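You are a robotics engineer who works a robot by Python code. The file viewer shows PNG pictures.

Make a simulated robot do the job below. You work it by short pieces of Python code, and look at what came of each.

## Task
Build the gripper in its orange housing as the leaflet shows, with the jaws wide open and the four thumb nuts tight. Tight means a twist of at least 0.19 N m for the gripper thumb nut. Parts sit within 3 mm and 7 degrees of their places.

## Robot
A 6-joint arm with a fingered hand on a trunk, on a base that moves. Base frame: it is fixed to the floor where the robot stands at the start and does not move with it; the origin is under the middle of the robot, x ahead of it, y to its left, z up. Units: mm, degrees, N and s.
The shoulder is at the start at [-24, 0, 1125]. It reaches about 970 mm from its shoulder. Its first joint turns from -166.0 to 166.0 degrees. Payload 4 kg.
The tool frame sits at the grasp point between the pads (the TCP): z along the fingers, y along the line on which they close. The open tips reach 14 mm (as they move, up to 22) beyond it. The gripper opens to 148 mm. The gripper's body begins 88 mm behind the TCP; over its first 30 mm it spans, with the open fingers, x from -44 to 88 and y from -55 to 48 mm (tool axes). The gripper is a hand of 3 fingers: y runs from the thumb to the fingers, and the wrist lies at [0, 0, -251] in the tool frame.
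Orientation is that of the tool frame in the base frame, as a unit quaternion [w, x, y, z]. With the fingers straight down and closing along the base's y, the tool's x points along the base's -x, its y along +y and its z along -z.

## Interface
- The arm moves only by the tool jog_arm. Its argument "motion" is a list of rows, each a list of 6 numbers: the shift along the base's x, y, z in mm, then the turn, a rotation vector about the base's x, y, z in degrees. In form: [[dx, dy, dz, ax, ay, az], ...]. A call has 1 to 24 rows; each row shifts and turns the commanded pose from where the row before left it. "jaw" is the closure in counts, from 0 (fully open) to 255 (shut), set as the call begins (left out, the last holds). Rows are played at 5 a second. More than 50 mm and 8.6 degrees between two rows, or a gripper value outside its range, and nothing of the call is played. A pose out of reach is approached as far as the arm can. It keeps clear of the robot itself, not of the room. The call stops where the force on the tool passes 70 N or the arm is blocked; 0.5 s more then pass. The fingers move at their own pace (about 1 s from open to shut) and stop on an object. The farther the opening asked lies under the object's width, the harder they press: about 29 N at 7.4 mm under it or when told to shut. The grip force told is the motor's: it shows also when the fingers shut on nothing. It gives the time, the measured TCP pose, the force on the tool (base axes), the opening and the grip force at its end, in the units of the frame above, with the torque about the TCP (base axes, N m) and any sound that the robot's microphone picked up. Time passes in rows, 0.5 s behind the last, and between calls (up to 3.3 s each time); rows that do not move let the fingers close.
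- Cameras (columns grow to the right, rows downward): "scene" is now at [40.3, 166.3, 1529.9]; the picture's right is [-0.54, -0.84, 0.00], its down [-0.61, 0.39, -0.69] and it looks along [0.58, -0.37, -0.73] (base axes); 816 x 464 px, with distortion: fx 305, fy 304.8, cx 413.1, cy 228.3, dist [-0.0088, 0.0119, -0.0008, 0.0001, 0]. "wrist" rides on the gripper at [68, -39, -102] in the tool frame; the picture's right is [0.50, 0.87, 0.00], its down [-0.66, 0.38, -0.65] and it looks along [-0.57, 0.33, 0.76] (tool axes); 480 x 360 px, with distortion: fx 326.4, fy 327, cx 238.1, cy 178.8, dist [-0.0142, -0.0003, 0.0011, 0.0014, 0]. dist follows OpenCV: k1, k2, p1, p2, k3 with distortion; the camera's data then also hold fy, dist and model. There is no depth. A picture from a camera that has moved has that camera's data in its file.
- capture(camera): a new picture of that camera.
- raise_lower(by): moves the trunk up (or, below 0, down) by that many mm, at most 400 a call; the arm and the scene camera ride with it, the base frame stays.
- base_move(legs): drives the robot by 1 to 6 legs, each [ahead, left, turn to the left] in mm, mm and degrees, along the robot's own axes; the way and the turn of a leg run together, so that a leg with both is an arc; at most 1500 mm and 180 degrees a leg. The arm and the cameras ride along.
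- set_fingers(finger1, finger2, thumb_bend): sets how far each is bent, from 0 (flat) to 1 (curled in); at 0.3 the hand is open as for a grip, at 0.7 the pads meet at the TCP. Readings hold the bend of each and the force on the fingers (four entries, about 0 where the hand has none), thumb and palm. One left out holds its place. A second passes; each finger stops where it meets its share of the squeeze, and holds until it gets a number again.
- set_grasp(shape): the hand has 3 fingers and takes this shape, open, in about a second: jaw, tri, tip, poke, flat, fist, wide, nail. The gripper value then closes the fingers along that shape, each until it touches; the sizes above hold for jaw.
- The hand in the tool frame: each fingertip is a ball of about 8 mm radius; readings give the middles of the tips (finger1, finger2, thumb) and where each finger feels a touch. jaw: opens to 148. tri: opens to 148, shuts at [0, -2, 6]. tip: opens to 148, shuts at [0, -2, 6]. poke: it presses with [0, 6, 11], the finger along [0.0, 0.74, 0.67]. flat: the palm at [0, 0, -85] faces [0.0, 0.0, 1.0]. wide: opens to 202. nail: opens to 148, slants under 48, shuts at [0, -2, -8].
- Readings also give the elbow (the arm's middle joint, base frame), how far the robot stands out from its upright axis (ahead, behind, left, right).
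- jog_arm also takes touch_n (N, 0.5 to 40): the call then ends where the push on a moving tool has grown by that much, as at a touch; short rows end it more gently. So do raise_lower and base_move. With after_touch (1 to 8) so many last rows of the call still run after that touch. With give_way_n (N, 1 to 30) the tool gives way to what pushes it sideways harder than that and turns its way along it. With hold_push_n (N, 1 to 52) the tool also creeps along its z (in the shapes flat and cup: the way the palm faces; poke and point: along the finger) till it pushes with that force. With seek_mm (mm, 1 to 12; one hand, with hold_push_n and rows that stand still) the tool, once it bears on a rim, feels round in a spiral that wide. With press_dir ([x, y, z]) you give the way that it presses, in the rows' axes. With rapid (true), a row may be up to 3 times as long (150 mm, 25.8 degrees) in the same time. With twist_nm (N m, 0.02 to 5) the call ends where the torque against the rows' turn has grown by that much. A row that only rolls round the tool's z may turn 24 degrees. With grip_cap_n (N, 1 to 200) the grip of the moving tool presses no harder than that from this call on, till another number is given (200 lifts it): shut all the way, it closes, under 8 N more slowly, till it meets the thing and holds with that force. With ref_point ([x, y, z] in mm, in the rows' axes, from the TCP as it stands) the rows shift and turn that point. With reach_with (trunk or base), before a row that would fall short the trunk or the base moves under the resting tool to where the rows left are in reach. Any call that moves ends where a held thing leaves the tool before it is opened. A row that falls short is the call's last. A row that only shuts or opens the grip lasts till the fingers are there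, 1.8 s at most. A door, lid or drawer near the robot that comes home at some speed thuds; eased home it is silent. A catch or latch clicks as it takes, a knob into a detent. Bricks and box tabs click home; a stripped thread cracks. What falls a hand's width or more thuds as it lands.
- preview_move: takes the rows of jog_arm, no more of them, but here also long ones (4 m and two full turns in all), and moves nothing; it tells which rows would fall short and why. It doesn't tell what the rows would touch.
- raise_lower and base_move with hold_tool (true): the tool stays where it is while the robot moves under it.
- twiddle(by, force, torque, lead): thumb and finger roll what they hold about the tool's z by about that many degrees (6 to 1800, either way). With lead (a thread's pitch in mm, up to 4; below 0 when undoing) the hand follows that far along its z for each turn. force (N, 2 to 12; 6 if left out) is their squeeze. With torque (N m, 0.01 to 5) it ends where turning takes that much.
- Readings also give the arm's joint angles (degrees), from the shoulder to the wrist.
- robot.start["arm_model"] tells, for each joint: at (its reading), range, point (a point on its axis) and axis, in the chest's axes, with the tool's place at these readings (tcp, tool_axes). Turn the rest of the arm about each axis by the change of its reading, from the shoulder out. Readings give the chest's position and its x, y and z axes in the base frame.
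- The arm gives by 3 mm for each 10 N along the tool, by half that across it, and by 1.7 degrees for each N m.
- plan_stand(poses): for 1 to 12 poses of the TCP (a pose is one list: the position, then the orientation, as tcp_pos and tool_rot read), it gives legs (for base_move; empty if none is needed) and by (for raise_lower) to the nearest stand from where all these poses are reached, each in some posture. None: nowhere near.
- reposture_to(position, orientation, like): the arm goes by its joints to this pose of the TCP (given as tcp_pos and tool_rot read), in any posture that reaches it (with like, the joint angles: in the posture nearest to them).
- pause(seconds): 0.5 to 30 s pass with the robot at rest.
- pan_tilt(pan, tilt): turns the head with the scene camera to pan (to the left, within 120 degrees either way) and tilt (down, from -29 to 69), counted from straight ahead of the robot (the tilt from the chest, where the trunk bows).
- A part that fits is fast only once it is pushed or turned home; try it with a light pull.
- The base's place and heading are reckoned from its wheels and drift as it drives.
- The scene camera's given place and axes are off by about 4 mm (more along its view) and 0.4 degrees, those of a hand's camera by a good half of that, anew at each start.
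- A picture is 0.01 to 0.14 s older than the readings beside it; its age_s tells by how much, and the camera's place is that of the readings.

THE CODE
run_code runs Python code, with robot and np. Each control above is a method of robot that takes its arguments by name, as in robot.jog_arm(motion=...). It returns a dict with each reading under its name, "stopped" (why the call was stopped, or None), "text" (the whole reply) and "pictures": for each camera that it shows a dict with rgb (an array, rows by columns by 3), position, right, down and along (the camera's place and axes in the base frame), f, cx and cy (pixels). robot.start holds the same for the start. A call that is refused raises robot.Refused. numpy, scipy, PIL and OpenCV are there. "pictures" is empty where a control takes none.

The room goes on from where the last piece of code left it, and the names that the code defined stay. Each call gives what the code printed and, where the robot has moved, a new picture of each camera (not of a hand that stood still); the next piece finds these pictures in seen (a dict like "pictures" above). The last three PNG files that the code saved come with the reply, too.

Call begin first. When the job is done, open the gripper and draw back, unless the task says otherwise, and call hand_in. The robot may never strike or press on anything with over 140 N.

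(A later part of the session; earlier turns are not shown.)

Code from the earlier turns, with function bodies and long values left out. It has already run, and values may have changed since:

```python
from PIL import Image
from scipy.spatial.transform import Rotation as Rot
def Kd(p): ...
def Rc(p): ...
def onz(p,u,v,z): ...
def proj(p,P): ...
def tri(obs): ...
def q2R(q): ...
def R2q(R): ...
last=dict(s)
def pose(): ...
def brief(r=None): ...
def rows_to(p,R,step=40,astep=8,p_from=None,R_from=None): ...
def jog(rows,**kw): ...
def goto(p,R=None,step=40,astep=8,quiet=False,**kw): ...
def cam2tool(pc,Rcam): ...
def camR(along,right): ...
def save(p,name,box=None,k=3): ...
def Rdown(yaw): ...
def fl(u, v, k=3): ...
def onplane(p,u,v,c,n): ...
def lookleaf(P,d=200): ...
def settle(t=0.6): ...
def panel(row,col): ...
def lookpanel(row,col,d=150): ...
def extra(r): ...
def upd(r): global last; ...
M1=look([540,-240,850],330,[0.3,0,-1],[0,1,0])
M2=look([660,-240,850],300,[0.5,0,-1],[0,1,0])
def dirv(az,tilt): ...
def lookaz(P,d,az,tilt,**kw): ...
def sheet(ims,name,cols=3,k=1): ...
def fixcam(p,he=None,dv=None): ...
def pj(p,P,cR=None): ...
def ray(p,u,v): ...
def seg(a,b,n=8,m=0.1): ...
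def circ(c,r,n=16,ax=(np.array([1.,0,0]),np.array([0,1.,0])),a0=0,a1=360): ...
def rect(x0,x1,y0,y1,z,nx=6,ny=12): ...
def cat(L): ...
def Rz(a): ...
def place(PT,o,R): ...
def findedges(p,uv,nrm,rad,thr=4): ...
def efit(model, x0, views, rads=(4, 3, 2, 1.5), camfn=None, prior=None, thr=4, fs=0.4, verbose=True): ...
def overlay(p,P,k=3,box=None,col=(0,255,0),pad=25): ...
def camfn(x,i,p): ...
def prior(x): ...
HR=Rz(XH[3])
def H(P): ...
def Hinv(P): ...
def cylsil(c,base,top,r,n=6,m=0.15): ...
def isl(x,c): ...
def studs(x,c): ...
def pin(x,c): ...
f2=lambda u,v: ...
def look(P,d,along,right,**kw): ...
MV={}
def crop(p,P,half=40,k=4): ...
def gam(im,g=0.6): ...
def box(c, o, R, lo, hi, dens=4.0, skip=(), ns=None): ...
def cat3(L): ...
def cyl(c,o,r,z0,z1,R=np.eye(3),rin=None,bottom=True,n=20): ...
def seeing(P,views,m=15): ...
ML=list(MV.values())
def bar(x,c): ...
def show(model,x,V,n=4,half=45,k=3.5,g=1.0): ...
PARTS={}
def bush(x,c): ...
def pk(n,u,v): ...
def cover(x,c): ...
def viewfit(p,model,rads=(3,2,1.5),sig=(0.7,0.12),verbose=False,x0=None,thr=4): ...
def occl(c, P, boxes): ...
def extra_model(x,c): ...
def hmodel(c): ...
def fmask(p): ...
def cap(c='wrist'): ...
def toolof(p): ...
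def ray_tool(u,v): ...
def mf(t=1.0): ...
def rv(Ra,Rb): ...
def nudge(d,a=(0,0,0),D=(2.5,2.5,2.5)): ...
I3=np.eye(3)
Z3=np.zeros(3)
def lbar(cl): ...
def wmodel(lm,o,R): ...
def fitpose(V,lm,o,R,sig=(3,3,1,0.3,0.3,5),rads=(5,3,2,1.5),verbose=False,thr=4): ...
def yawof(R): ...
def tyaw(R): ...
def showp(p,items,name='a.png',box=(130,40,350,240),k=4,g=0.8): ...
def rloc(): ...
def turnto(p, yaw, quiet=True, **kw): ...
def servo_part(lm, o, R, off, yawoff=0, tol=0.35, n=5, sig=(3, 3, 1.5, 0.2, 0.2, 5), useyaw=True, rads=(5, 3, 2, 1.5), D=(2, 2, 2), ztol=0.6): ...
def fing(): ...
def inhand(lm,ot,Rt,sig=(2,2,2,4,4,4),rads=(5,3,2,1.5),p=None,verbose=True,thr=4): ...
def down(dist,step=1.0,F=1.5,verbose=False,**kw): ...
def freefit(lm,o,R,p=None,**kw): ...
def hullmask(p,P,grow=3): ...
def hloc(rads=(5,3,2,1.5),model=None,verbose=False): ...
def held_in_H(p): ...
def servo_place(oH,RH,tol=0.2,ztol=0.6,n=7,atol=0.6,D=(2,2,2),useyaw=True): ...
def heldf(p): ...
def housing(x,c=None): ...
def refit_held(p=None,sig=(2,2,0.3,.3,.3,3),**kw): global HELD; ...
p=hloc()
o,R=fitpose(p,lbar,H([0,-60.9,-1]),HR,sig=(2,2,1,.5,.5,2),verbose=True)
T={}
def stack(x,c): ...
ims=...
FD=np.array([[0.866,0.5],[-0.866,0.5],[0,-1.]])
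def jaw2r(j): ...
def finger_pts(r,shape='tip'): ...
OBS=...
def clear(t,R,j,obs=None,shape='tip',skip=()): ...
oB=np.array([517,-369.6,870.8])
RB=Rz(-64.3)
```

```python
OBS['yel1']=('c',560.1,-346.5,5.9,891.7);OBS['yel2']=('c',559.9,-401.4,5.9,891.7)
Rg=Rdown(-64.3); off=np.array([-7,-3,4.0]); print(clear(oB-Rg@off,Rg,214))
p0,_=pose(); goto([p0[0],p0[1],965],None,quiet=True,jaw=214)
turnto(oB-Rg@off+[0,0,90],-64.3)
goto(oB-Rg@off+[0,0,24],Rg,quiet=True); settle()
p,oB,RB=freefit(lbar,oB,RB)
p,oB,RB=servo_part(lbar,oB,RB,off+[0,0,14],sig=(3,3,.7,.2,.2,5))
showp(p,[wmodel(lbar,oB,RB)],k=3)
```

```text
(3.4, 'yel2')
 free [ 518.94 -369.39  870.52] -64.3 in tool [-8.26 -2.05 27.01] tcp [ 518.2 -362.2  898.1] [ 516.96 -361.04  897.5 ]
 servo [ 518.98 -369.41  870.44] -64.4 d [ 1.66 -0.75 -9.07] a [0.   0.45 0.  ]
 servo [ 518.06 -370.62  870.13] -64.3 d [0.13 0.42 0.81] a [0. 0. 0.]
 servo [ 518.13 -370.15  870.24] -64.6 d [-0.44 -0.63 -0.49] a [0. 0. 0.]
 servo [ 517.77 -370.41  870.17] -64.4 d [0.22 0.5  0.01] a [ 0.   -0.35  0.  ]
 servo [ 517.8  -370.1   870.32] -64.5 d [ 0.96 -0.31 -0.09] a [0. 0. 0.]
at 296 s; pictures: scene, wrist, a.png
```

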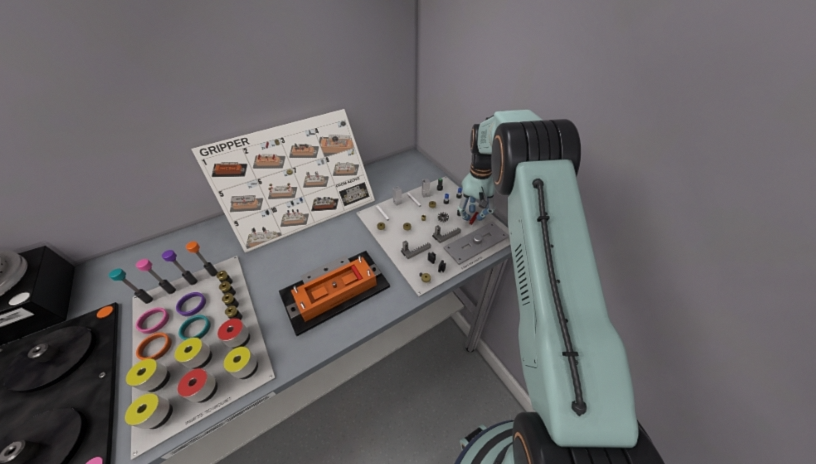

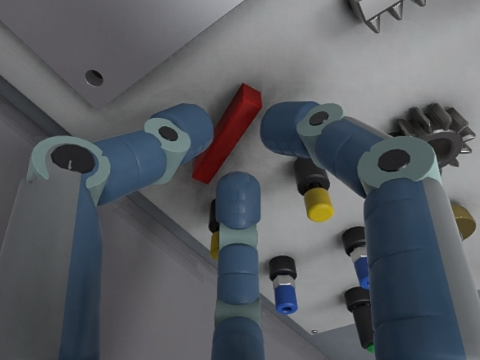

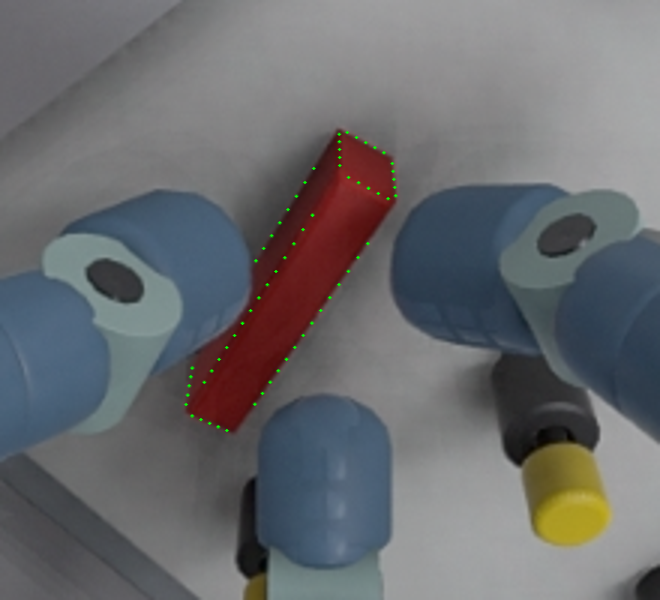

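```python
r=down(14,2,2.5); settle(); brief()
p,oB,RB=freefit(lbar,oB,RB,sig=(3,3,.7,.2,.2,5))
r=jog([[0]*6]*8,jaw=234,grip_cap_n=2.5); settle(); fing()
p,o,R=freefit(lbar,oB,RB,sig=(3,3,.5,.2,.2,5)); HELD=(lbar,(o-p['t'])@p['R'],p['R'].T@R); a=showp(p,[heldf(p)],None,k=3)
r=jog([[0,0,4,0,0,0]]*3+[[0,0,10,0,0,0]]*3); settle(); fing()
p=refit_held(); b=showp(p,[heldf(p)],None,k=3)
save(np.hstack([a,b]),'a.png',k=1)
```

```text
t 298.4 p [ 518.5 -361.8  876.3] z [-0.005, -0.004, -1.0] y [0.9, 0.436, -0.006] F [0.1, -0.8, -0.4] T [-0.01, 0.01, -0.02] op 21.3 gf 0.0 stop None
 free [ 518.96 -368.78  871.2 ] -64.4 in tool [-7.4  -2.57  3.85] tcp [ 518.5 -361.8  876.3] [ 518.08 -360.98  875.01]
   op 20.1 gf 2.8 ff [0.3, 0.3, 0.0, 0.0, 0.8, 0.1] tips [[13.3, 6.5, 4.6], [-13.6, 7.9, 4.7], [-0.2, -15.9, 5.2]] touch [[12.2, 0.0, 4.4], [-13.0, -0.4, 5.4], [-0.7, -9.4, 4.5]]
 free [ 517.62 -369.51  871.28] -66.2 in tool [-7.47 -4.09  3.78] tcp [ 518.5 -361.8  876.3] [ 518.08 -360.98  875.01]
   op 20.1 gf 3.2 ff [0.4, 0.3, 0.0, 0.0, 0.7, 0.1] tips [[13.3, 6.5, 4.6], [-13.6, 7.9, 4.7], [-0.2, -15.9, 5.2]] touch [[12.1, 0.3, 4.8], [-13.4, -0.3, 4.3], [-0.1, -9.2, 5.8]]
  med|res| [0.29] n [44]
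 in hand [-7.57 -3.99  3.96] rot vs before [-0.45  0.22 -1.89]
at 303 s; pictures: scene, wrist, a.png
```

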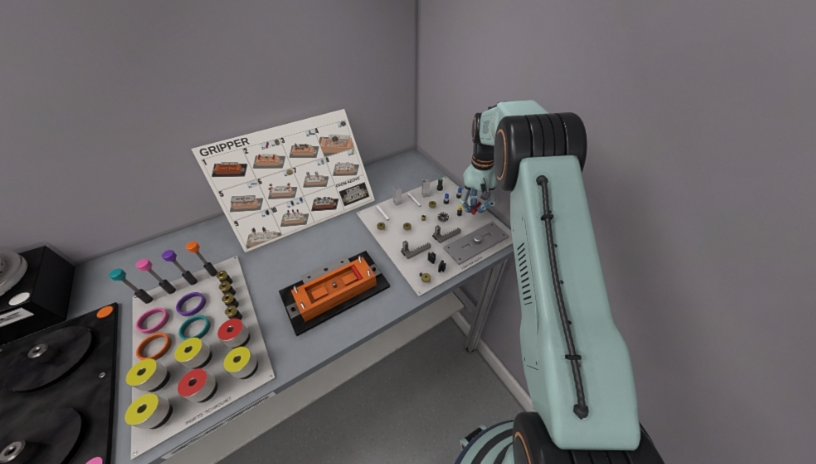

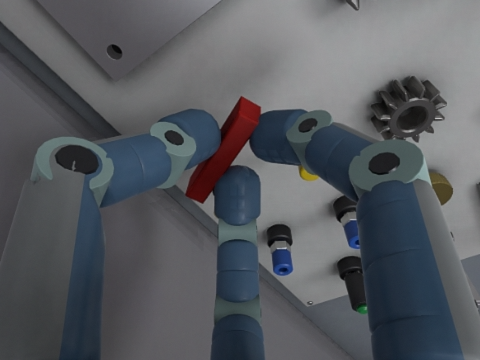

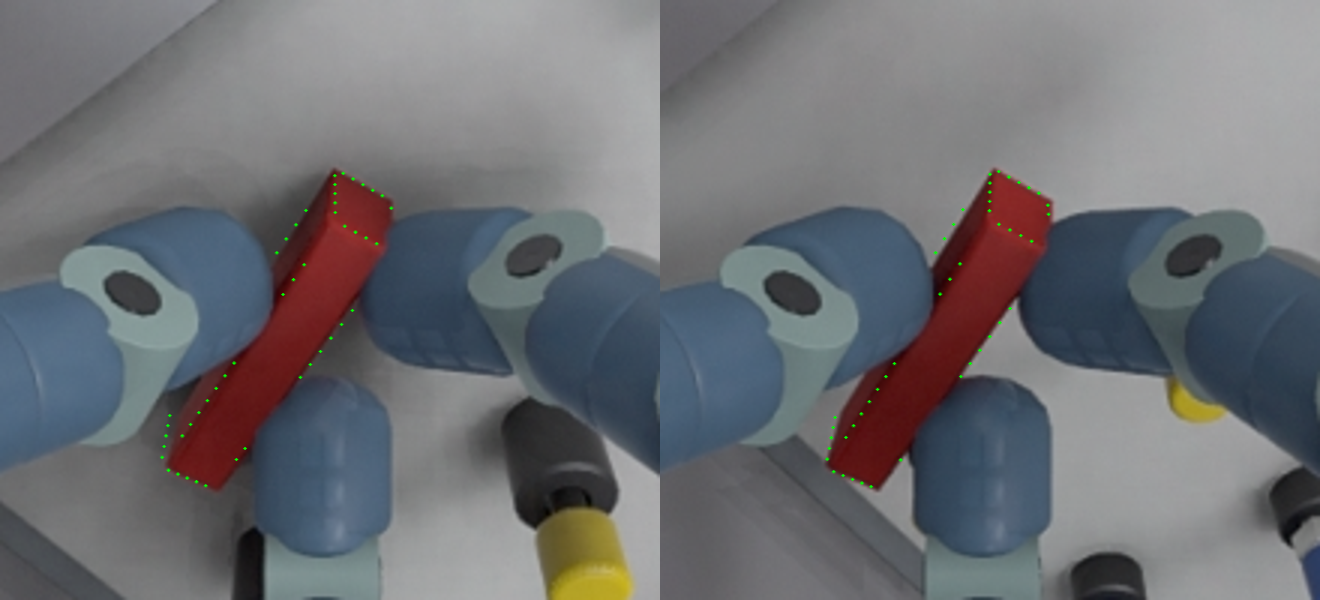

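```python
def inhand(lm,ot,Rt,sig=(2,2,2,4,4,4),rads=(5,3,2,1.5),p=None,verbose=True,thr=4):
    # priors are in the tool's axes
    p=p or rloc(); sig=np.array(sig,float); t,R=p['t'],p['R']
    P=lambda x:(ot+x[:3],Rot.from_rotvec(np.radians(x[3:])).as_matrix()@Rt)
    W=lambda x:wmodel(lm,t+R@P(x)[0],R@P(x)[1])
    x=efit(lambda x,c: W(x)(c),np.zeros(6),[p],rads=rads,prior=lambda x:0.3*x/sig,verbose=verbose,thr=thr)
    ot2,Rt2=P(x)
    if verbose: print(' in hand',ot2,'rot vs before',x[3:],'part z in tool',Rt2[:,2].round(3).tolist())
    return p,ot2,Rt2,W(x)
settle(2);fing()
p=refit_held(sig=(2,2,0.5,8,0.5,4)); a=showp(p,[heldf(p)],None,box=(170,80,290,220),k=6)
Image.fromarray(a).save('a.png')
```

```text
op 20.1 gf 2.7 ff [0.4, 0.3, 0.0, 0.0, 0.7, 0.0] tips [[13.3, 6.5, 4.6], [-13.6, 7.9, 4.7], [-0.2, -15.9, 5.2]] touch [[12.2, -0.2, 5.4], [-12.9, 0.5, 4.7], [0.4, -9.4, 5.6]]
  med|res| [0.14] n [41]
 in hand [-7.39 -4.37  3.61] rot vs before [-4.34  0.3  -0.22] part z in tool [-0.011, -0.086, -0.996]
at 305 s; pictures: scene, wrist, a.png
```

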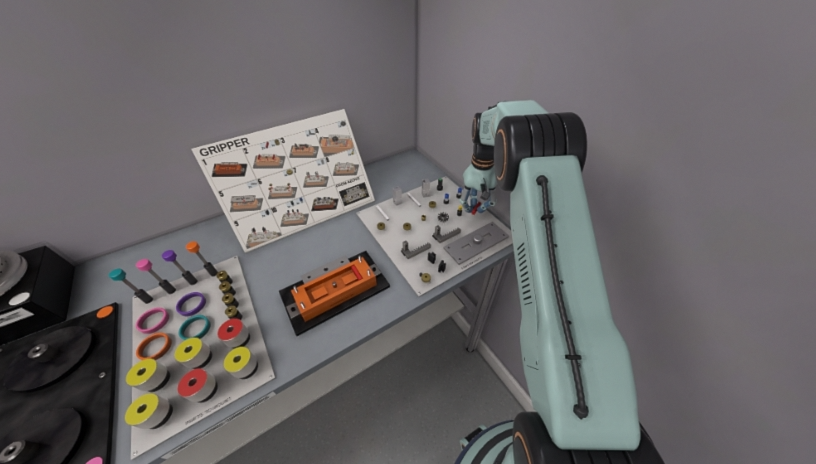

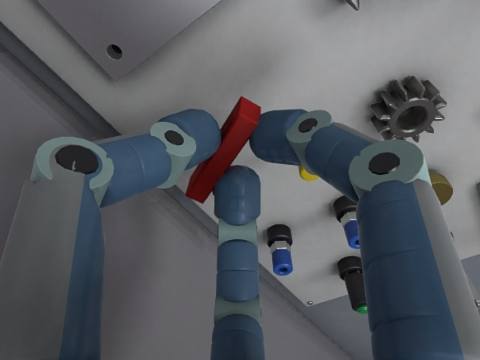

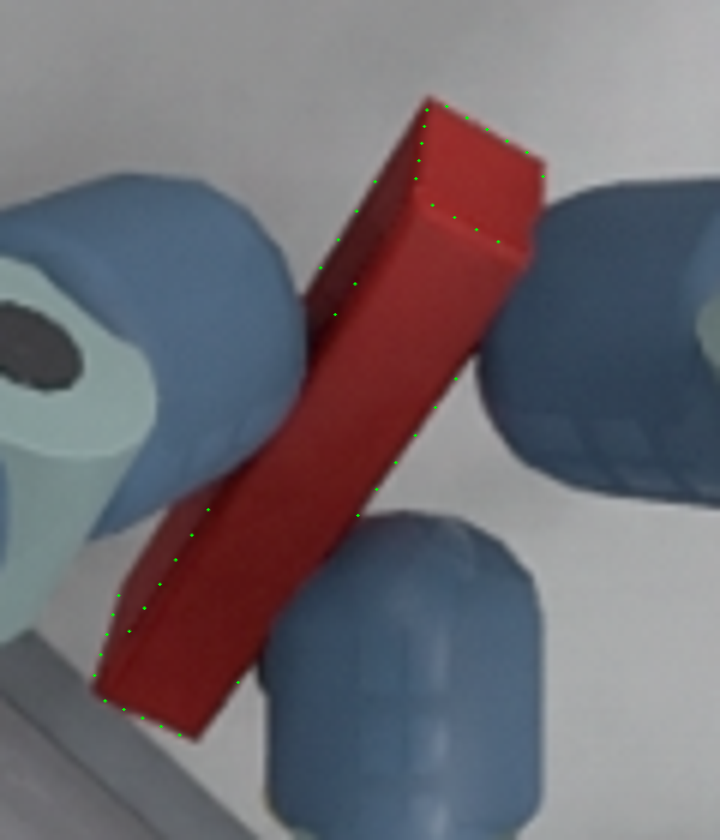

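```python
p0,_=pose(); goto([p0[0],p0[1],965],None,quiet=True,step=15)
turnto(H([7,56.7,62]),-180,step=20,astep=5); fing()
p=refit_held(sig=(2,2,0.5,4,0.5,4))
goto(H([7,56.7,32]),None,quiet=True,step=10); settle()
RHb=Rz(180)
p=servo_place([0,61,13.9+3],RHb); refit_held(p,sig=(1,1,0.3,1,0.3,1)); print(held_in_H(p)[0])
showp(p,[heldf(p),hmodel],box=(140,40,340,220),k=4)
```

```text
op 18.3 gf 2.8 ff [0.7, 0.7, 0.0, 0.0, 1.5, 0.0] tips [[12.3, 6.7, 5.0], [-11.8, 7.2, 4.9], [-0.2, -15.9, 5.2]] touch [[11.5, 0.7, 5.2], [-12.8, -0.3, 5.1], [0.6, -8.8, 6.2]]
  med|res| [0.09] n [43]
 in hand [-7.36 -3.97  3.68] rot vs before [-0.73  0.31  0.1 ] part z in tool [-0.016, -0.098, -0.995]
 place err [ -0.46   2.2  -12.59] ang [5.92 0.65 0.03]
 place err [-0.01  0.15  1.32] ang [ 0.41 -0.16  0.  ]
 place err [-0.18 -0.23 -0.86] ang [ 0.37 -0.22 -0.01]
 place err [-0.04 -0.3   0.3 ] ang [ 0.43 -0.21 -0.03]
 place err [0.36 0.39 0.21] ang [-0.03  0.08  0.01]
 place err [ 0.19 -0.01  0.02] ang [ 0.02  0.13 -0.01]
  med|res| [0.19] n [46]
 in hand [-7.43 -4.1   3.82] rot vs before [-0.93 -0.01 -0.07] part z in tool [-0.016, -0.114, -0.993]
[-0.26 61.15 16.76]
at 322 s; pictures: scene, wrist, a.png
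```

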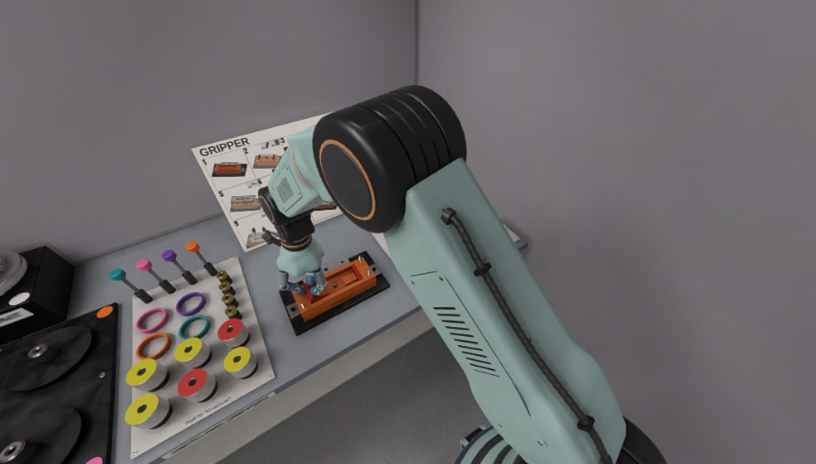

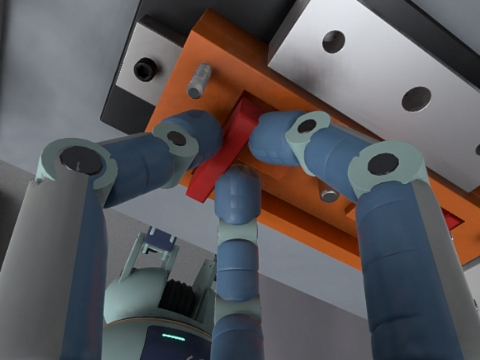

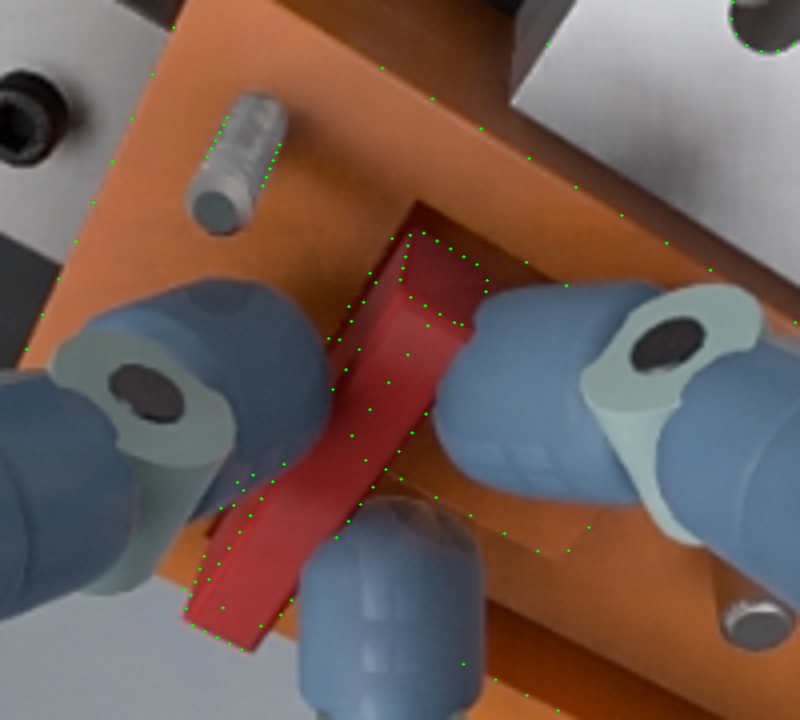

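```python
for i in range(5):
    jog([[0,0,-1,0,0,0]]*(2 if i<3 else 1),touch_n=2); F=mf(); p=hloc(); refit_held(p,sig=(1,1,0.3,1,0.3,1),verbose=False); o,R=held_in_H(p); print(o,rv(R,RHb),'tool',Hinv(p['t']),F,HELD[1])
    if F[2]>0.6: break
showp(p,[heldf(p)],box=(140,40,340,220),k=3)
```

```text
[-0.49 61.12 14.32] [-1.36  0.06  0.06] tool [ 7.26 56.68 17.92] [-0.24 -0.02  0.04] [-7.7  -4.06  4.14]
[-0.53 61.13 12.63] [-1.89  0.15  0.06] tool [ 7.24 56.66 16.35] [ 0.01 -0.06 -0.29] [-7.71 -4.08  4.25]
[-0.28 61.23 11.19] [-1.66  0.23  0.01] tool [ 7.32 56.63 14.82] [-0.15 -0.02 -0.01] [-7.54 -4.21  4.18]
[-0.14 61.19 10.55] [-0.43  0.44  0.01] tool [ 7.3  56.66 13.73] [ 0.14  0.19 -0.04] [-7.39 -4.19  3.72]
[-0.53 61.09  9.39] [-0.53  1.25 -0.16] tool [ 7.33 56.65 12.24] [ 0.09 -0.23 -0.12] [-7.82 -4.12  3.39]
at 330 s; pictures: scene, wrist, a.png
```

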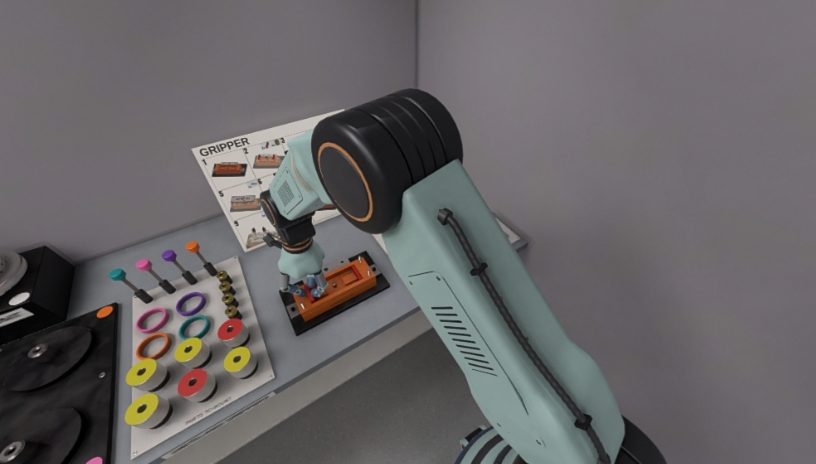

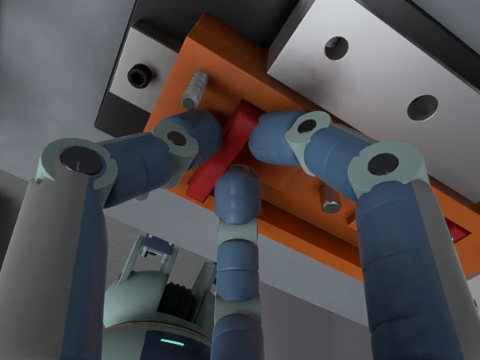

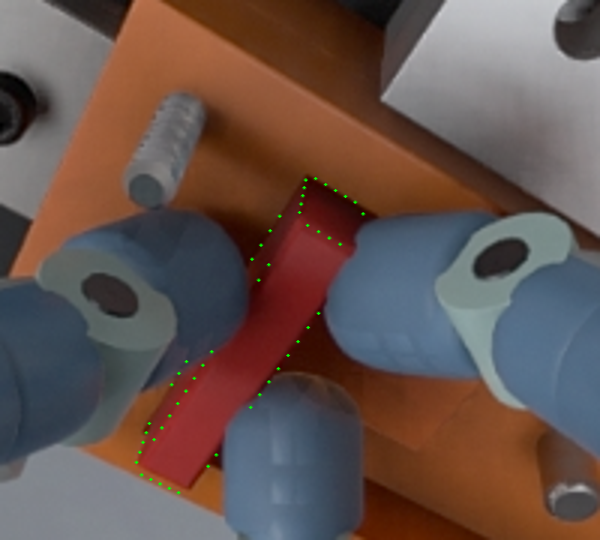

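```python
r=jog([[0]*6]*6,jaw=215); settle(); HELD=None
jog([[0,0,8,0,0,0]]*4,jaw=150); settle()
p=hloc(); showp(p,[hmodel],box=(120,0,480,240),k=2.5)
```

```text
at 334 s; pictures: scene, wrist, a.png
```

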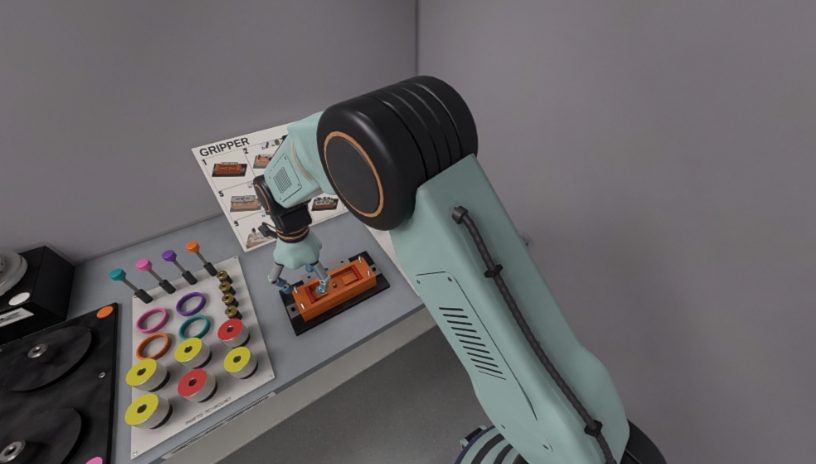

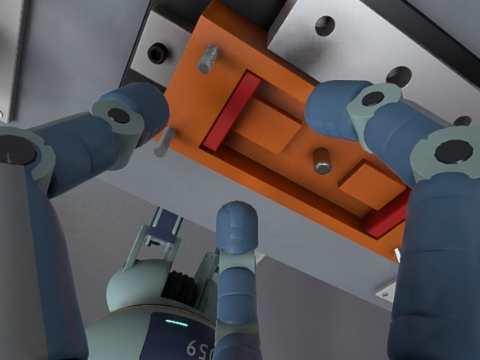

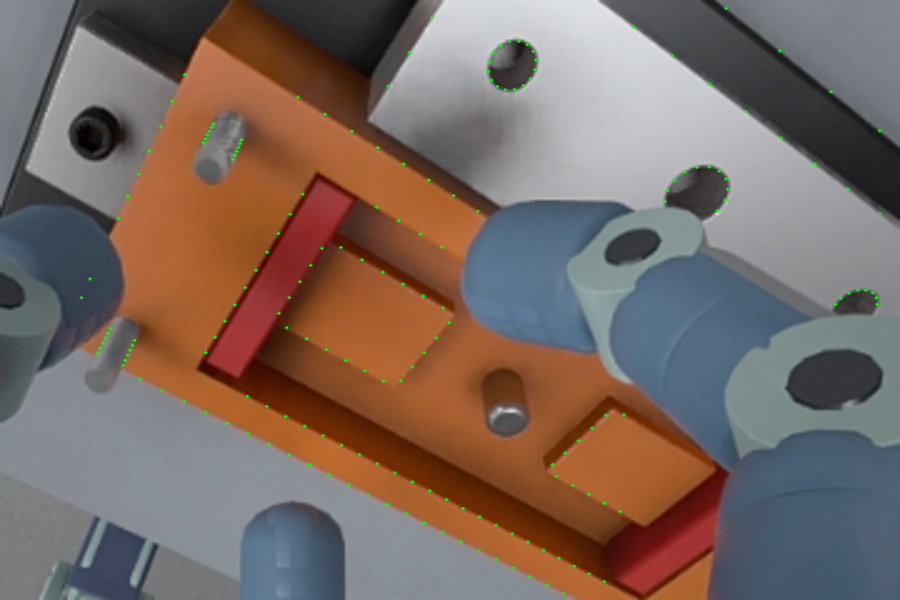

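```python
def mkcyl(r,h,rin=None,top='far',n=14):
    def lm(cl):
        a=np.degrees(np.arctan2(cl[1],cl[0]))
        L=cylsil(cl,[0,0,-h],[0,0,0],r,6,0.15)+[circ([0,0,-h],r,n,a0=a-70,a1=a+70)]
        L.append(circ([0,0,0],r,n,a0=a+100,a1=a+260) if top=='far' else circ([0,0,0],r,2*n))
        if rin: L.append(circ([0,0,0],rin,n))
        return cat3(L)
    return lm
p0,_=pose(); goto([p0[0],p0[1],965],None,quiet=True,jaw=190)
oS=np.array([604.4,-238,871]); 
turnto(oS+[0,0,90],-90); print(clear(oS+[0,0,3],Rdown(-90),205))
V=[]
for dz in(45,28,16):
    goto(oS+[0,0,dz],Rdown(-90),quiet=True); settle(); V.append(rloc())
for p in V:
    x=efit(lambda x,c: wmodel(mkcyl(x[2],x[3]),np.array([x[0],x[1],857+x[3]]),I3)(c),[604.4,-238,6.8,14],[p],rads=(5,3,2,1.5)); print(x)
lbush=mkcyl(x[2],x[3]); oS=np.array([x[0],x[1],857+x[3]])
showp(p,[wmodel(lbush,oS,I3)],box=(190,70,290,170),k=7)
```

```text
(12.1, 'nutC')
  med|res| [0.11] n [38]
[ 603.86 -237.65    6.95   10.65]
  med|res| [0.22] n [38]
[ 605.71 -237.78    6.8    11.52]
  med|res| [0.13] n [39]
[ 605.07 -237.84    6.91   13.19]
at 342 s; pictures: scene, wrist, a.png
```

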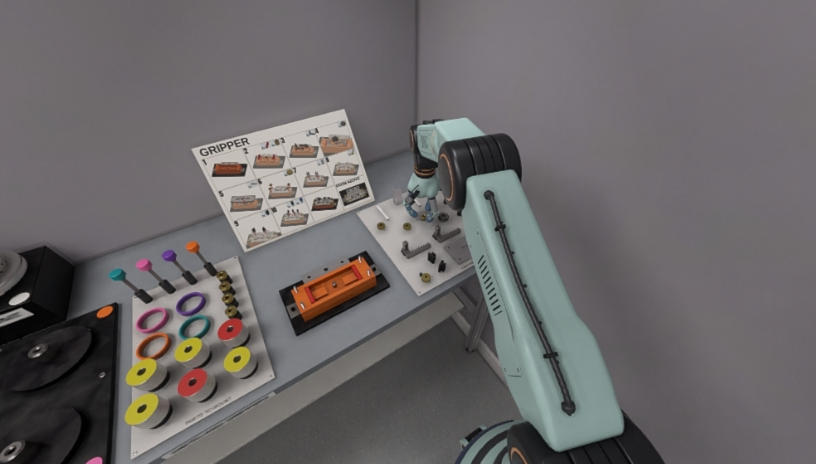

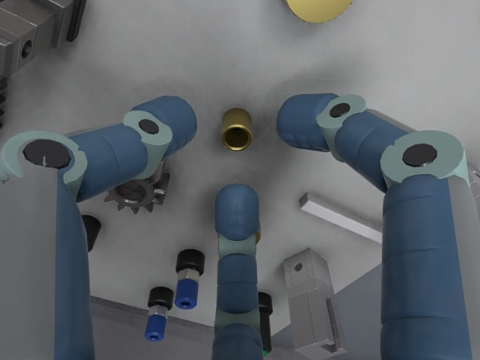

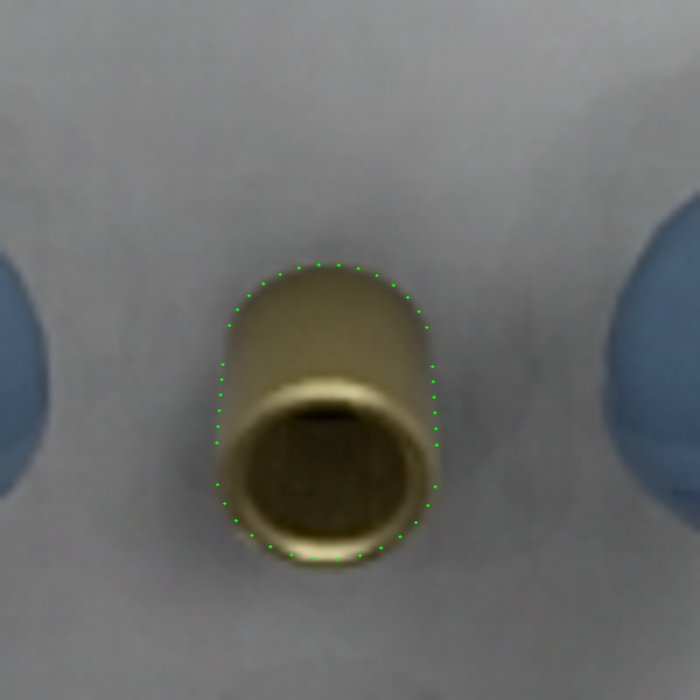

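```python
def lbush(cl):
    a=np.degrees(np.arctan2(cl[1],cl[0])); r=6.93;h=14
    return cat3(cylsil(cl,[0,0,-h],[0,0,0],r,7,0.15)+[circ([0,0,-h],r,16,a0=a-70,a1=a+70)])
oS=np.array([605.1,-237.8,871.0])
def servo_round(lm,o,off,tol=0.3,n=5,ztol=0.7,rads=(4,2,1.5),yaw=None,sz=0.05):
    z=o[2]
    for i in range(n):
        p=rloc(); zc=0.5*(p['t'][2]-p['tcp'][2])  # average the two height readings
        o,R=fitpose(p,lm,np.array([o[0],o[1],z+zc]),I3,sig=(3,3,sz,.02,.02,.02),rads=rads)
        Rg=Rdown(tyaw(p['R']) if yaw is None else yaw); a=rv(Rg,p['R']); a=np.where(abs(a)>0.4,a,0)
        d=o-(Rot.from_rotvec(np.radians(a)).as_matrix()@p['R'])@np.array(off,float)-p['t']; print(' servo',o,'d',d,'a',a)
        if np.linalg.norm(d[:2])<tol and abs(d[2])<ztol and abs(a).max()<0.7: break
        if i<n-1: nudge(d*(1 if np.linalg.norm(d)>0.9 else 0.7),a,(2,2,2))
    return p,o
jog([[0]*6]*2,jaw=210)
p,oS=servo_round(lbush,oS,[0,0,12.5],tol=0.4)
r=down(10,2,2.5); settle(); brief()
p=rloc(); o,R=fitpose(p,lbush,oS,I3,sig=(3,3,.3,.02,.02,.02)); print((o-p['t'])@p['R']); HELD=(lbush,(o-p['t'])@p['R'],p['R'].T@R)
a=showp(p,[heldf(p)],None,box=(190,90,290,190),k=5)
r=jog([[0]*6]*8,jaw=240,grip_cap_n=4); settle(1); fing()
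r=jog([[0,0,4,0,0,0]]*3+[[0,0,10,0,0,0]]*3); settle(); fing()
p=refit_held(sig=(1,1,0.3,1,1,0.02)); b=showp(p,[heldf(p)],None,box=(190,90,290,190),k=5)
save(np.hstack([a,b]),'a.png',k=1)
```

```text
servo [ 605.36 -238.11  870.43] d [-0.16  0.41 -2.82] a [0. 0. 0.]
 servo [ 605.11 -238.22  870.11] d [ 0.55 -0.3   0.11] a [0. 0. 0.]
 servo [ 605.14 -238.17  870.2 ] d [ 0.08 -0.35 -0.19] a [0. 0. 0.]
t 348.1 p [ 605.4 -238.   873.9] z [-0.001, -0.004, -1.0] y [1.0, -0.003, -0.001] F [0.7, 0.8, 1.5] T [-0.01, 0.0, 0.01] op 25.0 gf 0.1 stop None
[-0.46  0.05  2.69]
   op 11.5 gf 3.8 ff [3.4, 3.7, 0.1, 0.1, 3.3, 0.1] tips [[11.5, 6.3, 4.9], [-11.1, 6.0, 5.5], [-0.2, -13.2, 5.4]] touch [[6.2, 3.5, 5.5], [-5.7, 2.8, 6.2], [0.5, -6.6, 6.5]]
   op 11.6 gf 3.4 ff [3.2, 3.4, 0.1, 0.1, 3.5, 0.0] tips [[11.5, 6.3, 4.9], [-11.2, 6.3, 6.3], [-0.2, -13.2, 5.4]] touch [[6.4, 3.2, 5.1], [-6.0, 3.1, 5.6], [-0.1, -7.2, 5.7]]
  med|res| [0.03] n [6]
 in hand [-0.34  0.05  2.69] rot vs before [-0.    0.02 -0.  ] part z in tool [-0.006, -0.003, -1.0]
at 354 s; pictures: scene, wrist, a.png
```

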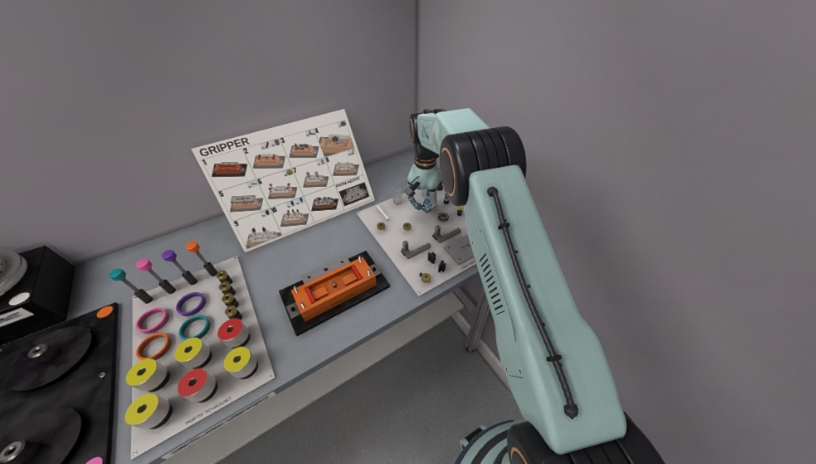

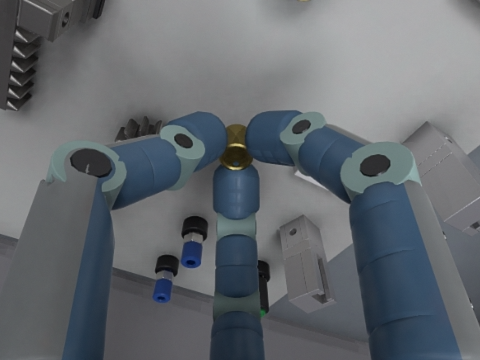

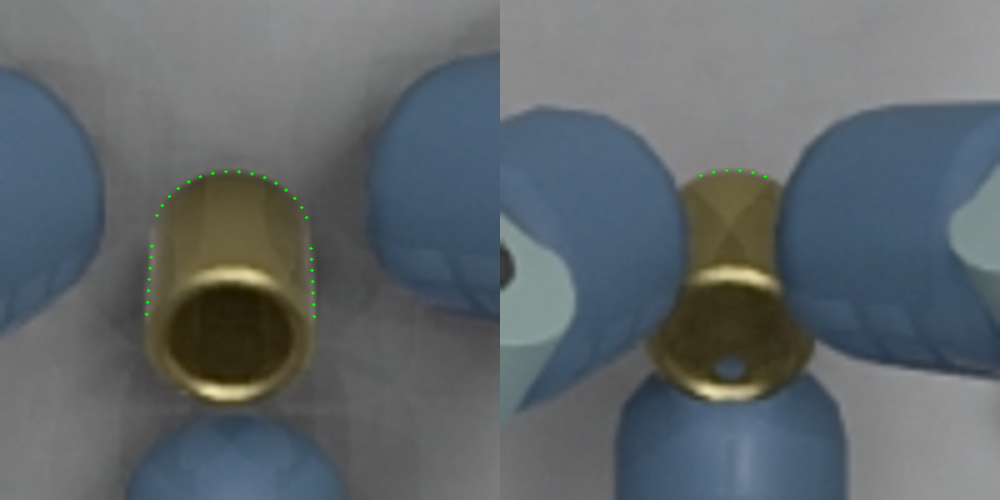

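```python
HELD=(lbush,np.array([-0.2,0.03,2.7]),np.diag([-1.,1,-1]))
def carry(oH,yaw,zsafe=965,zh=12,step=35,**kw):
    # bring the held part's origin over oH (housing frame)
    p0,_=pose(); 
    if p0[2]<zsafe-2: goto([p0[0],p0[1],zsafe],None,quiet=True,step=20)
    t=H(oH)-Rdown(yaw)@HELD[1]
    turnto([t[0],t[1],max(zsafe,t[2]+zh)],yaw,step=step,**kw); goto(t+[0,0,zh],Rdown(yaw),quiet=True,step=15); settle()
def insert(steps,Fstop=1.0,F=2.5,sz=1.0):
    for n in steps:
        r=jog([[0,0,-sz,0,0,0]]*n,touch_n=F); Fm=mf(); p=hloc(); o,R=held_in_H(p); print('  part',o,'F',Fm,'ff',last['finger forces'])
        if Fm[2]>Fstop or r['stopped']: break
    return p
carry([0,-0.1,16],0)
p=servo_place([0,-0.1,16],I3,useyaw=False,tol=0.15)
a=showp(p,[heldf(p)],None,box=(190,70,290,190),k=4)
p=insert([2,2,2,2,2,2])
b=showp(p,[heldf(p)],None,box=(190,70,290,190),k=4)
save(np.hstack([a,b]),'a.png',k=1)
```

```text
place err [ -1.12   1.33 -12.88] ang [-0.04  0.26  0.  ]
 place err [ 0.18  0.55 -0.61] ang [-0.09  0.23  0.  ]
 place err [-0.58 -0.39  0.47] ang [-0.17  0.3   0.  ]
 place err [-0.05  0.47  0.36] ang [-0.13  0.27  0.  ]
 place err [ 0.8  -0.21 -0.1 ] ang [-0.11  0.25  0.  ]
 place err [-0.24  0.4  -0.03] ang [-0.1   0.25  0.  ]
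 place err [ 0.33 -0.38 -0.08] ang [-0.13  0.28  0.  ]
  part [ 0.51 -0.27 14.49] F [ 0.17  0.08 -0.05] ff [3.4, 3.5, 0.1, 0.1, 3.3, 0.0]
  part [ 0.49 -0.23 12.49] F [0.1  0.34 0.19] ff [3.4, 3.5, 0.0, 0.0, 3.2, 0.1]
  part [ 0.47 -0.14  9.53] F [ 0.13  0.24 -0.39] ff [3.1, 3.4, 0.0, 0.0, 3.4, 0.0]
  part [ 0.47 -0.28  8.38] F [-0.21  0.21 -0.03] ff [3.4, 3.8, 0.1, 0.0, 3.5, 0.0]
  part [ 0.45 -0.27  6.35] F [-0.01 -0.01 -0.24] ff [3.7, 3.1, 0.0, 0.0, 3.5, 0.0]
  part [ 0.35 -0.26  4.35] F [ 0.12  0.12 -0.01] ff [3.6, 3.5, 0.0, 0.1, 3.4, 0.0]
at 378 s; pictures: scene, wrist, a.png
```

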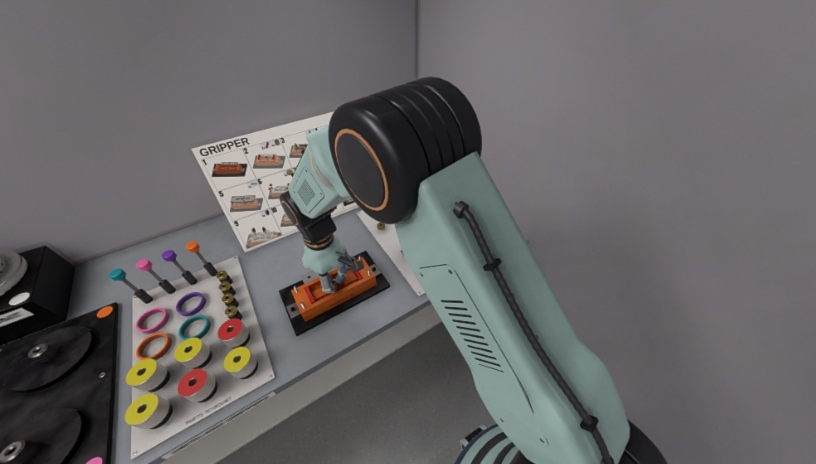

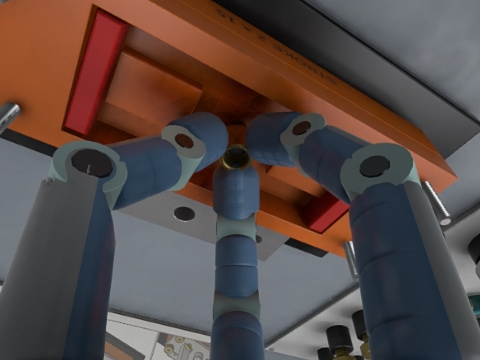

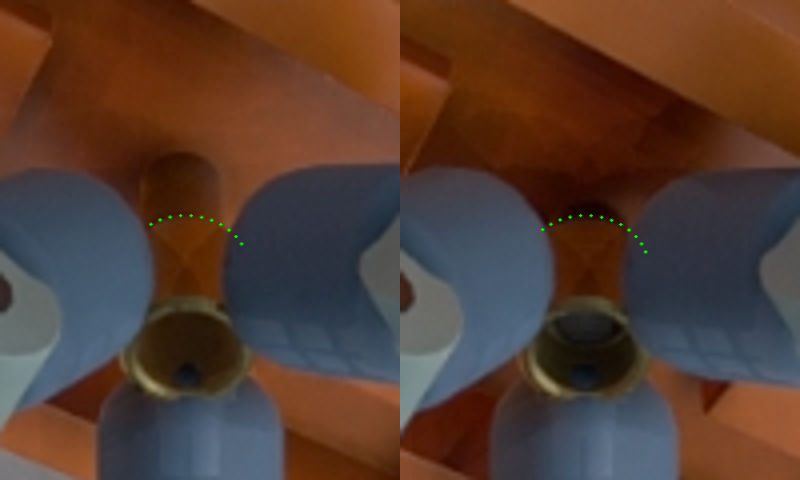

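```python
r=jog([[0]*6]*6,jaw=220); settle(); HELD=None
jog([[0,0,8,0,0,0]]*5); jog([[0]*6]*2,jaw=150); settle()
p=hloc(); a=showp(p,[wmodel(lbush,H([0,0,-1]),I3)],None,box=(190,30,290,130),k=4)
def servo_place(oH,RH,tol=0.2,ztol=0.7,n=9,atol=0.6,D=(2.5,2.5,2),useyaw=True,verbose=True):
    lm,ot,Rt=HELD[:3]; k=0; log=[]
    for i in range(n):
        p=hloc(); Rg=HR@RH@Rt.T; a=rv(Rg,p['R'])
        if not useyaw:
            zc=(p['R']@Rt)[:,2]; zg=(HR@RH)[:,2]; a=np.degrees(np.cross(zc,zg))
        e=H(oH)-(p['t']+p['R']@ot); log.append(round(float(np.linalg.norm(e[:2])),2))
        if (np.linalg.norm(e[:2])<tol*(1+0.12*i) and abs(e[2])<ztol and abs(a).max()<atol) or i==n-1: break
        a=np.where(abs(a)>0.7*atol,a,0)
        Rn=Rot.from_rotvec(np.radians(a)).as_matrix()@p['R']
        d=H(oH)-Rn@ot-p['t']
        k=1 if (np.linalg.norm(d)>1.3 or abs(a).max()>1) else k+1
        nudge(d/min(k,3),a,D)
    if verbose: print(' place err',e,'ang',a,log)
    return p
def pts_tool(n,uvs,z): return [onz(MV[n],u,v,z).round(1).tolist() for u,v in uvs]
b=gam(np.array(Image.fromarray(MV['a180']['rgb'][70:170,90:250]).resize((960,600),Image.BICUBIC)),0.6)
c=gam(np.array(Image.fromarray(MV['a-90']['rgb'][80:220,295:415]).resize((720,840),Image.BICUBIC)),0.6)
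Image.fromarray(a).save('a.png');Image.fromarray(b).save('b.png');Image.fromarray(c).save('c.png')
```

```text
at 384 s; pictures: scene, wrist, a.png, b.png, c.png
```

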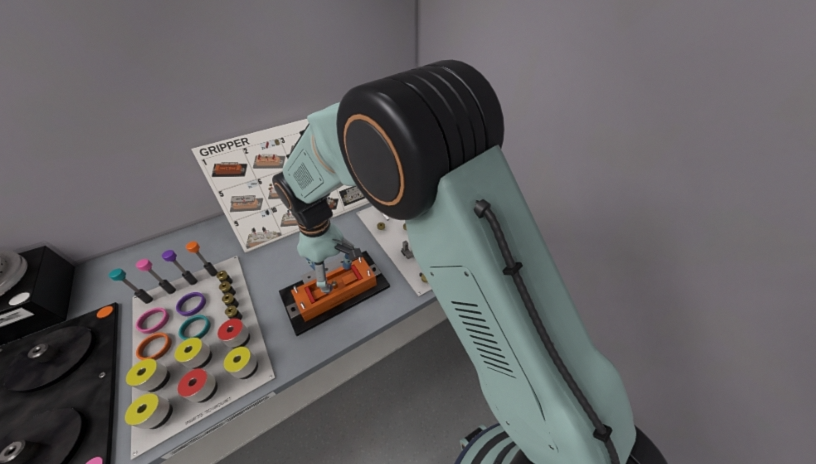

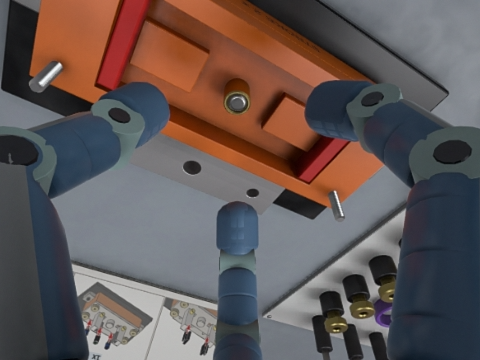

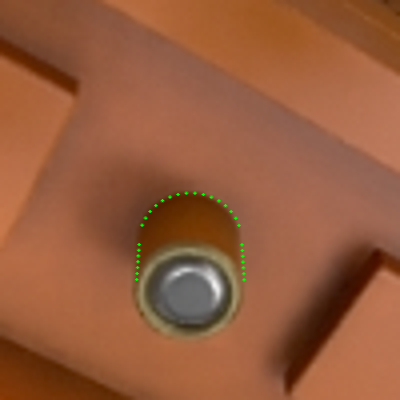

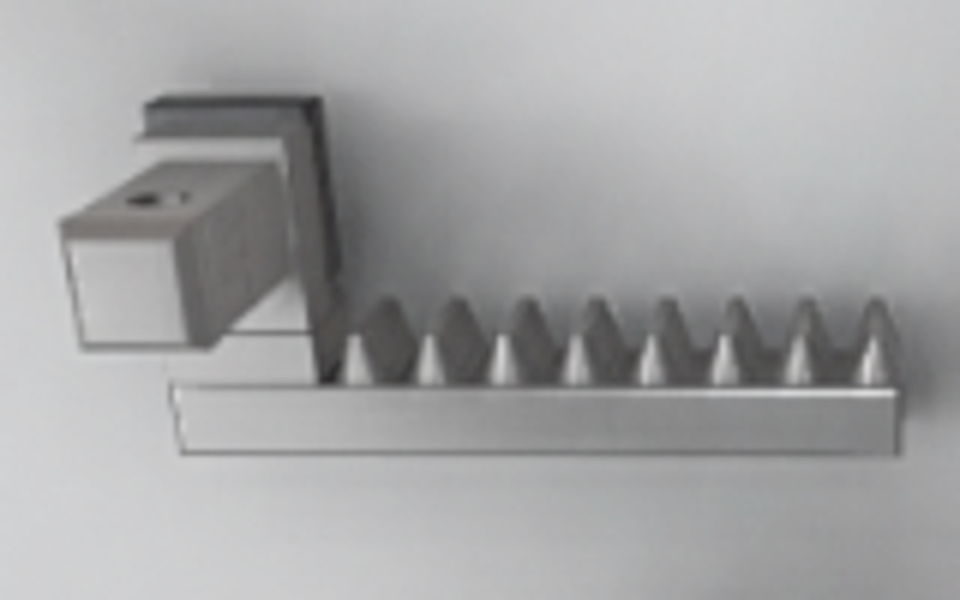

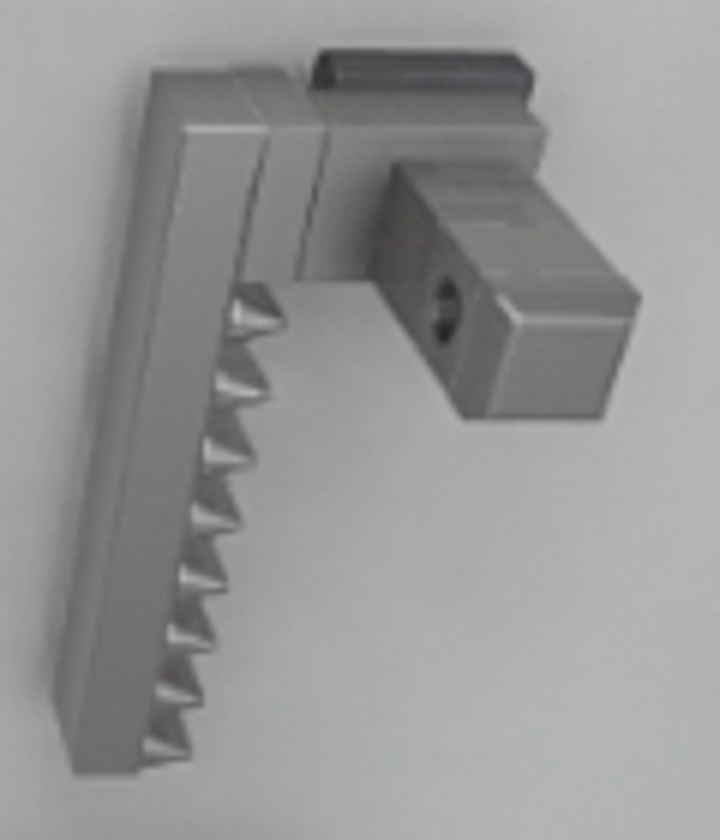

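```python
def cp(p,o,k,u,v): return (p,o[0]+(u+.5)/k-.5,o[1]+(v+.5)/k-.5)
for nm,a,b in [('bar-+',(183,455),(185,128)),('bar--',(900,455),(75,773)),('bar+-',(897,388),(138,773)),('arm++',(135,137),(545,125)),('armin',(318,383),(243,282)),
  ('p++',(72,240),(630,318)),('p+-',(176,238),(603,418)),('p--',(188,345),(487,418)),('p-+',(82,345),(515,320)),('t1',(355,335),(285,322)),('t8',(875,335),(188,755))]:
    print(nm,*tri([cp(MV['a180'],(90,70),6,*a),cp(MV['a-90'],(295,80),6,*b)]))
```

```text
bar-+ [ 496.1  -110.7   871.93] [0.2, 0.2]
bar-- [ 495.61 -188.4   871.8 ] [0.21, 0.21]
bar+- [ 502.98 -188.21  871.88] [0.01, 0.01]
arm++ [ 529.71 -110.74  870.98] [0.1, 0.1]
armin [ 504.09 -126.34  871.89] [0.24, 0.24]
p++ [ 526.28 -114.94  901.03] [0.17, 0.17]
p+- [ 526.5  -124.22  901.25] [0.26, 0.26]
p-- [ 516.76 -123.98  901.47] [0.12, 0.12]
p-+ [ 516.78 -114.6   901.74] [0.05, 0.05]
t1 [ 509.14 -130.83  871.48] [0.18, 0.18]
t8 [ 508.56 -185.94  871.34] [0.1, 0.1]
at 384 s; pictures: none, as the robot has not moved
```

```python
def mkrack(d):
    xb,xr,y0,y1,zt,xa,ya,pw,pz,pt,pzt,t0=d   # back, root, +end, -end, top, arm end, arm half width, post half, post shoulder, top half, top z, first tooth
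    B=[([xb,y1,0],[xr,y0,zt]),([xr,-ya,5.5],[xa,ya,zt]),([-pw,-pw,zt],[pw,pw,pz+1])]
    def lm(cl):
        L=[]
        L+=[seg([xb,y0,zt],[xb,y1,zt],18,.05),seg([xb,y1,zt],[xr,y1,zt],4,.2),seg([xb,y0,zt],[xa,y0,zt],9),seg([xr+2,-ya,zt],[xa,-ya,zt],7),seg([xa,-ya,zt],[xa,ya,zt],5,.15),seg([xr,-ya,zt],[xr,y1,zt],14,.05)]
        if cl[0]<xb: L+=[seg([xb,y0,0],[xb,y1,0],18,.05)]
        if cl[1]<y1: L+=[seg([xb,y1,0],[xr,y1,0],4,.2)]
        if cl[1]>y0: L+=[seg([xb,y0,0],[-13,y0,0],4,.2)]
        if cl[0]<xb or cl[1]>y0: L+=[seg([xb,y0,0],[xb,y0,zt],4,.2)]
        if cl[0]<xb or cl[1]<y1: L+=[seg([xb,y1,0],[xb,y1,zt],4,.2)]
        L+=rect(-pt,pt,-pt,pt,pzt,4,4)
        P,T_,M=cat3(L+[box(cl,Z3,I3,[-pw,-pw,zt+2],[pw,pw,pz],ns=(2,2,8),skip=((2,0),(2,1)))])
        return P,T_,M&occl(cl,P,B)
    return lm
DR=np.array([-25.8,-18.2,8.3,-69,14.4,8,8,6,41,4.7,44,-11.5])
RK=[np.array([521.5,-119.3,0.]),np.array([521.0,-229.5,0.])]
def racks(x,c): 
    lm=mkrack(x[7:]); return cat3([wmodel(lm,np.array([x[0],x[1],x[6]]),Rz(x[2]))(c),wmodel(lm,np.array([x[3],x[4],x[6]]),Rz(x[5]))(c)])
V=[MV[k] for k in('a180','d180','a-90','b-90','b180','M1')]
x=efit(racks,np.r_[RK[0],RK[1],857.3,DR],V,rads=(4,3,2,1.5),prior=lambda x:np.r_[(x[6]-857.3)/0.5,(x[7:]-DR)/3]);print(x[:7],x[7:])
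XR=x.copy(); DR=x[7:].copy()
ims=[]
for p,bx in [(MV['a180'],(90,70,430,170)),(MV['M1'],(160,110,400,190))]:
    ims.append(showp(p,[lambda c:racks(XR,c)],None,box=bx,k=1200/(bx[2]-bx[0]),g=0.7))
Image.fromarray(np.vstack([i[:,:1198] for i in ims])).save('a.png')
```

```text
med|res| [0.23, 0.37, 0.26, 0.34, 0.31, 0.18] n [178, 117, 232, 173, 177, 232]
[ 521.86 -119.7    -0.49  520.91 -229.71   -0.42  857.42] [-25.9  -18.25   8.96 -69.19  14.86   7.73   6.75   5.86  41.     4.61  44.34 -11.5 ]
at 384 s; pictures: a.png
```

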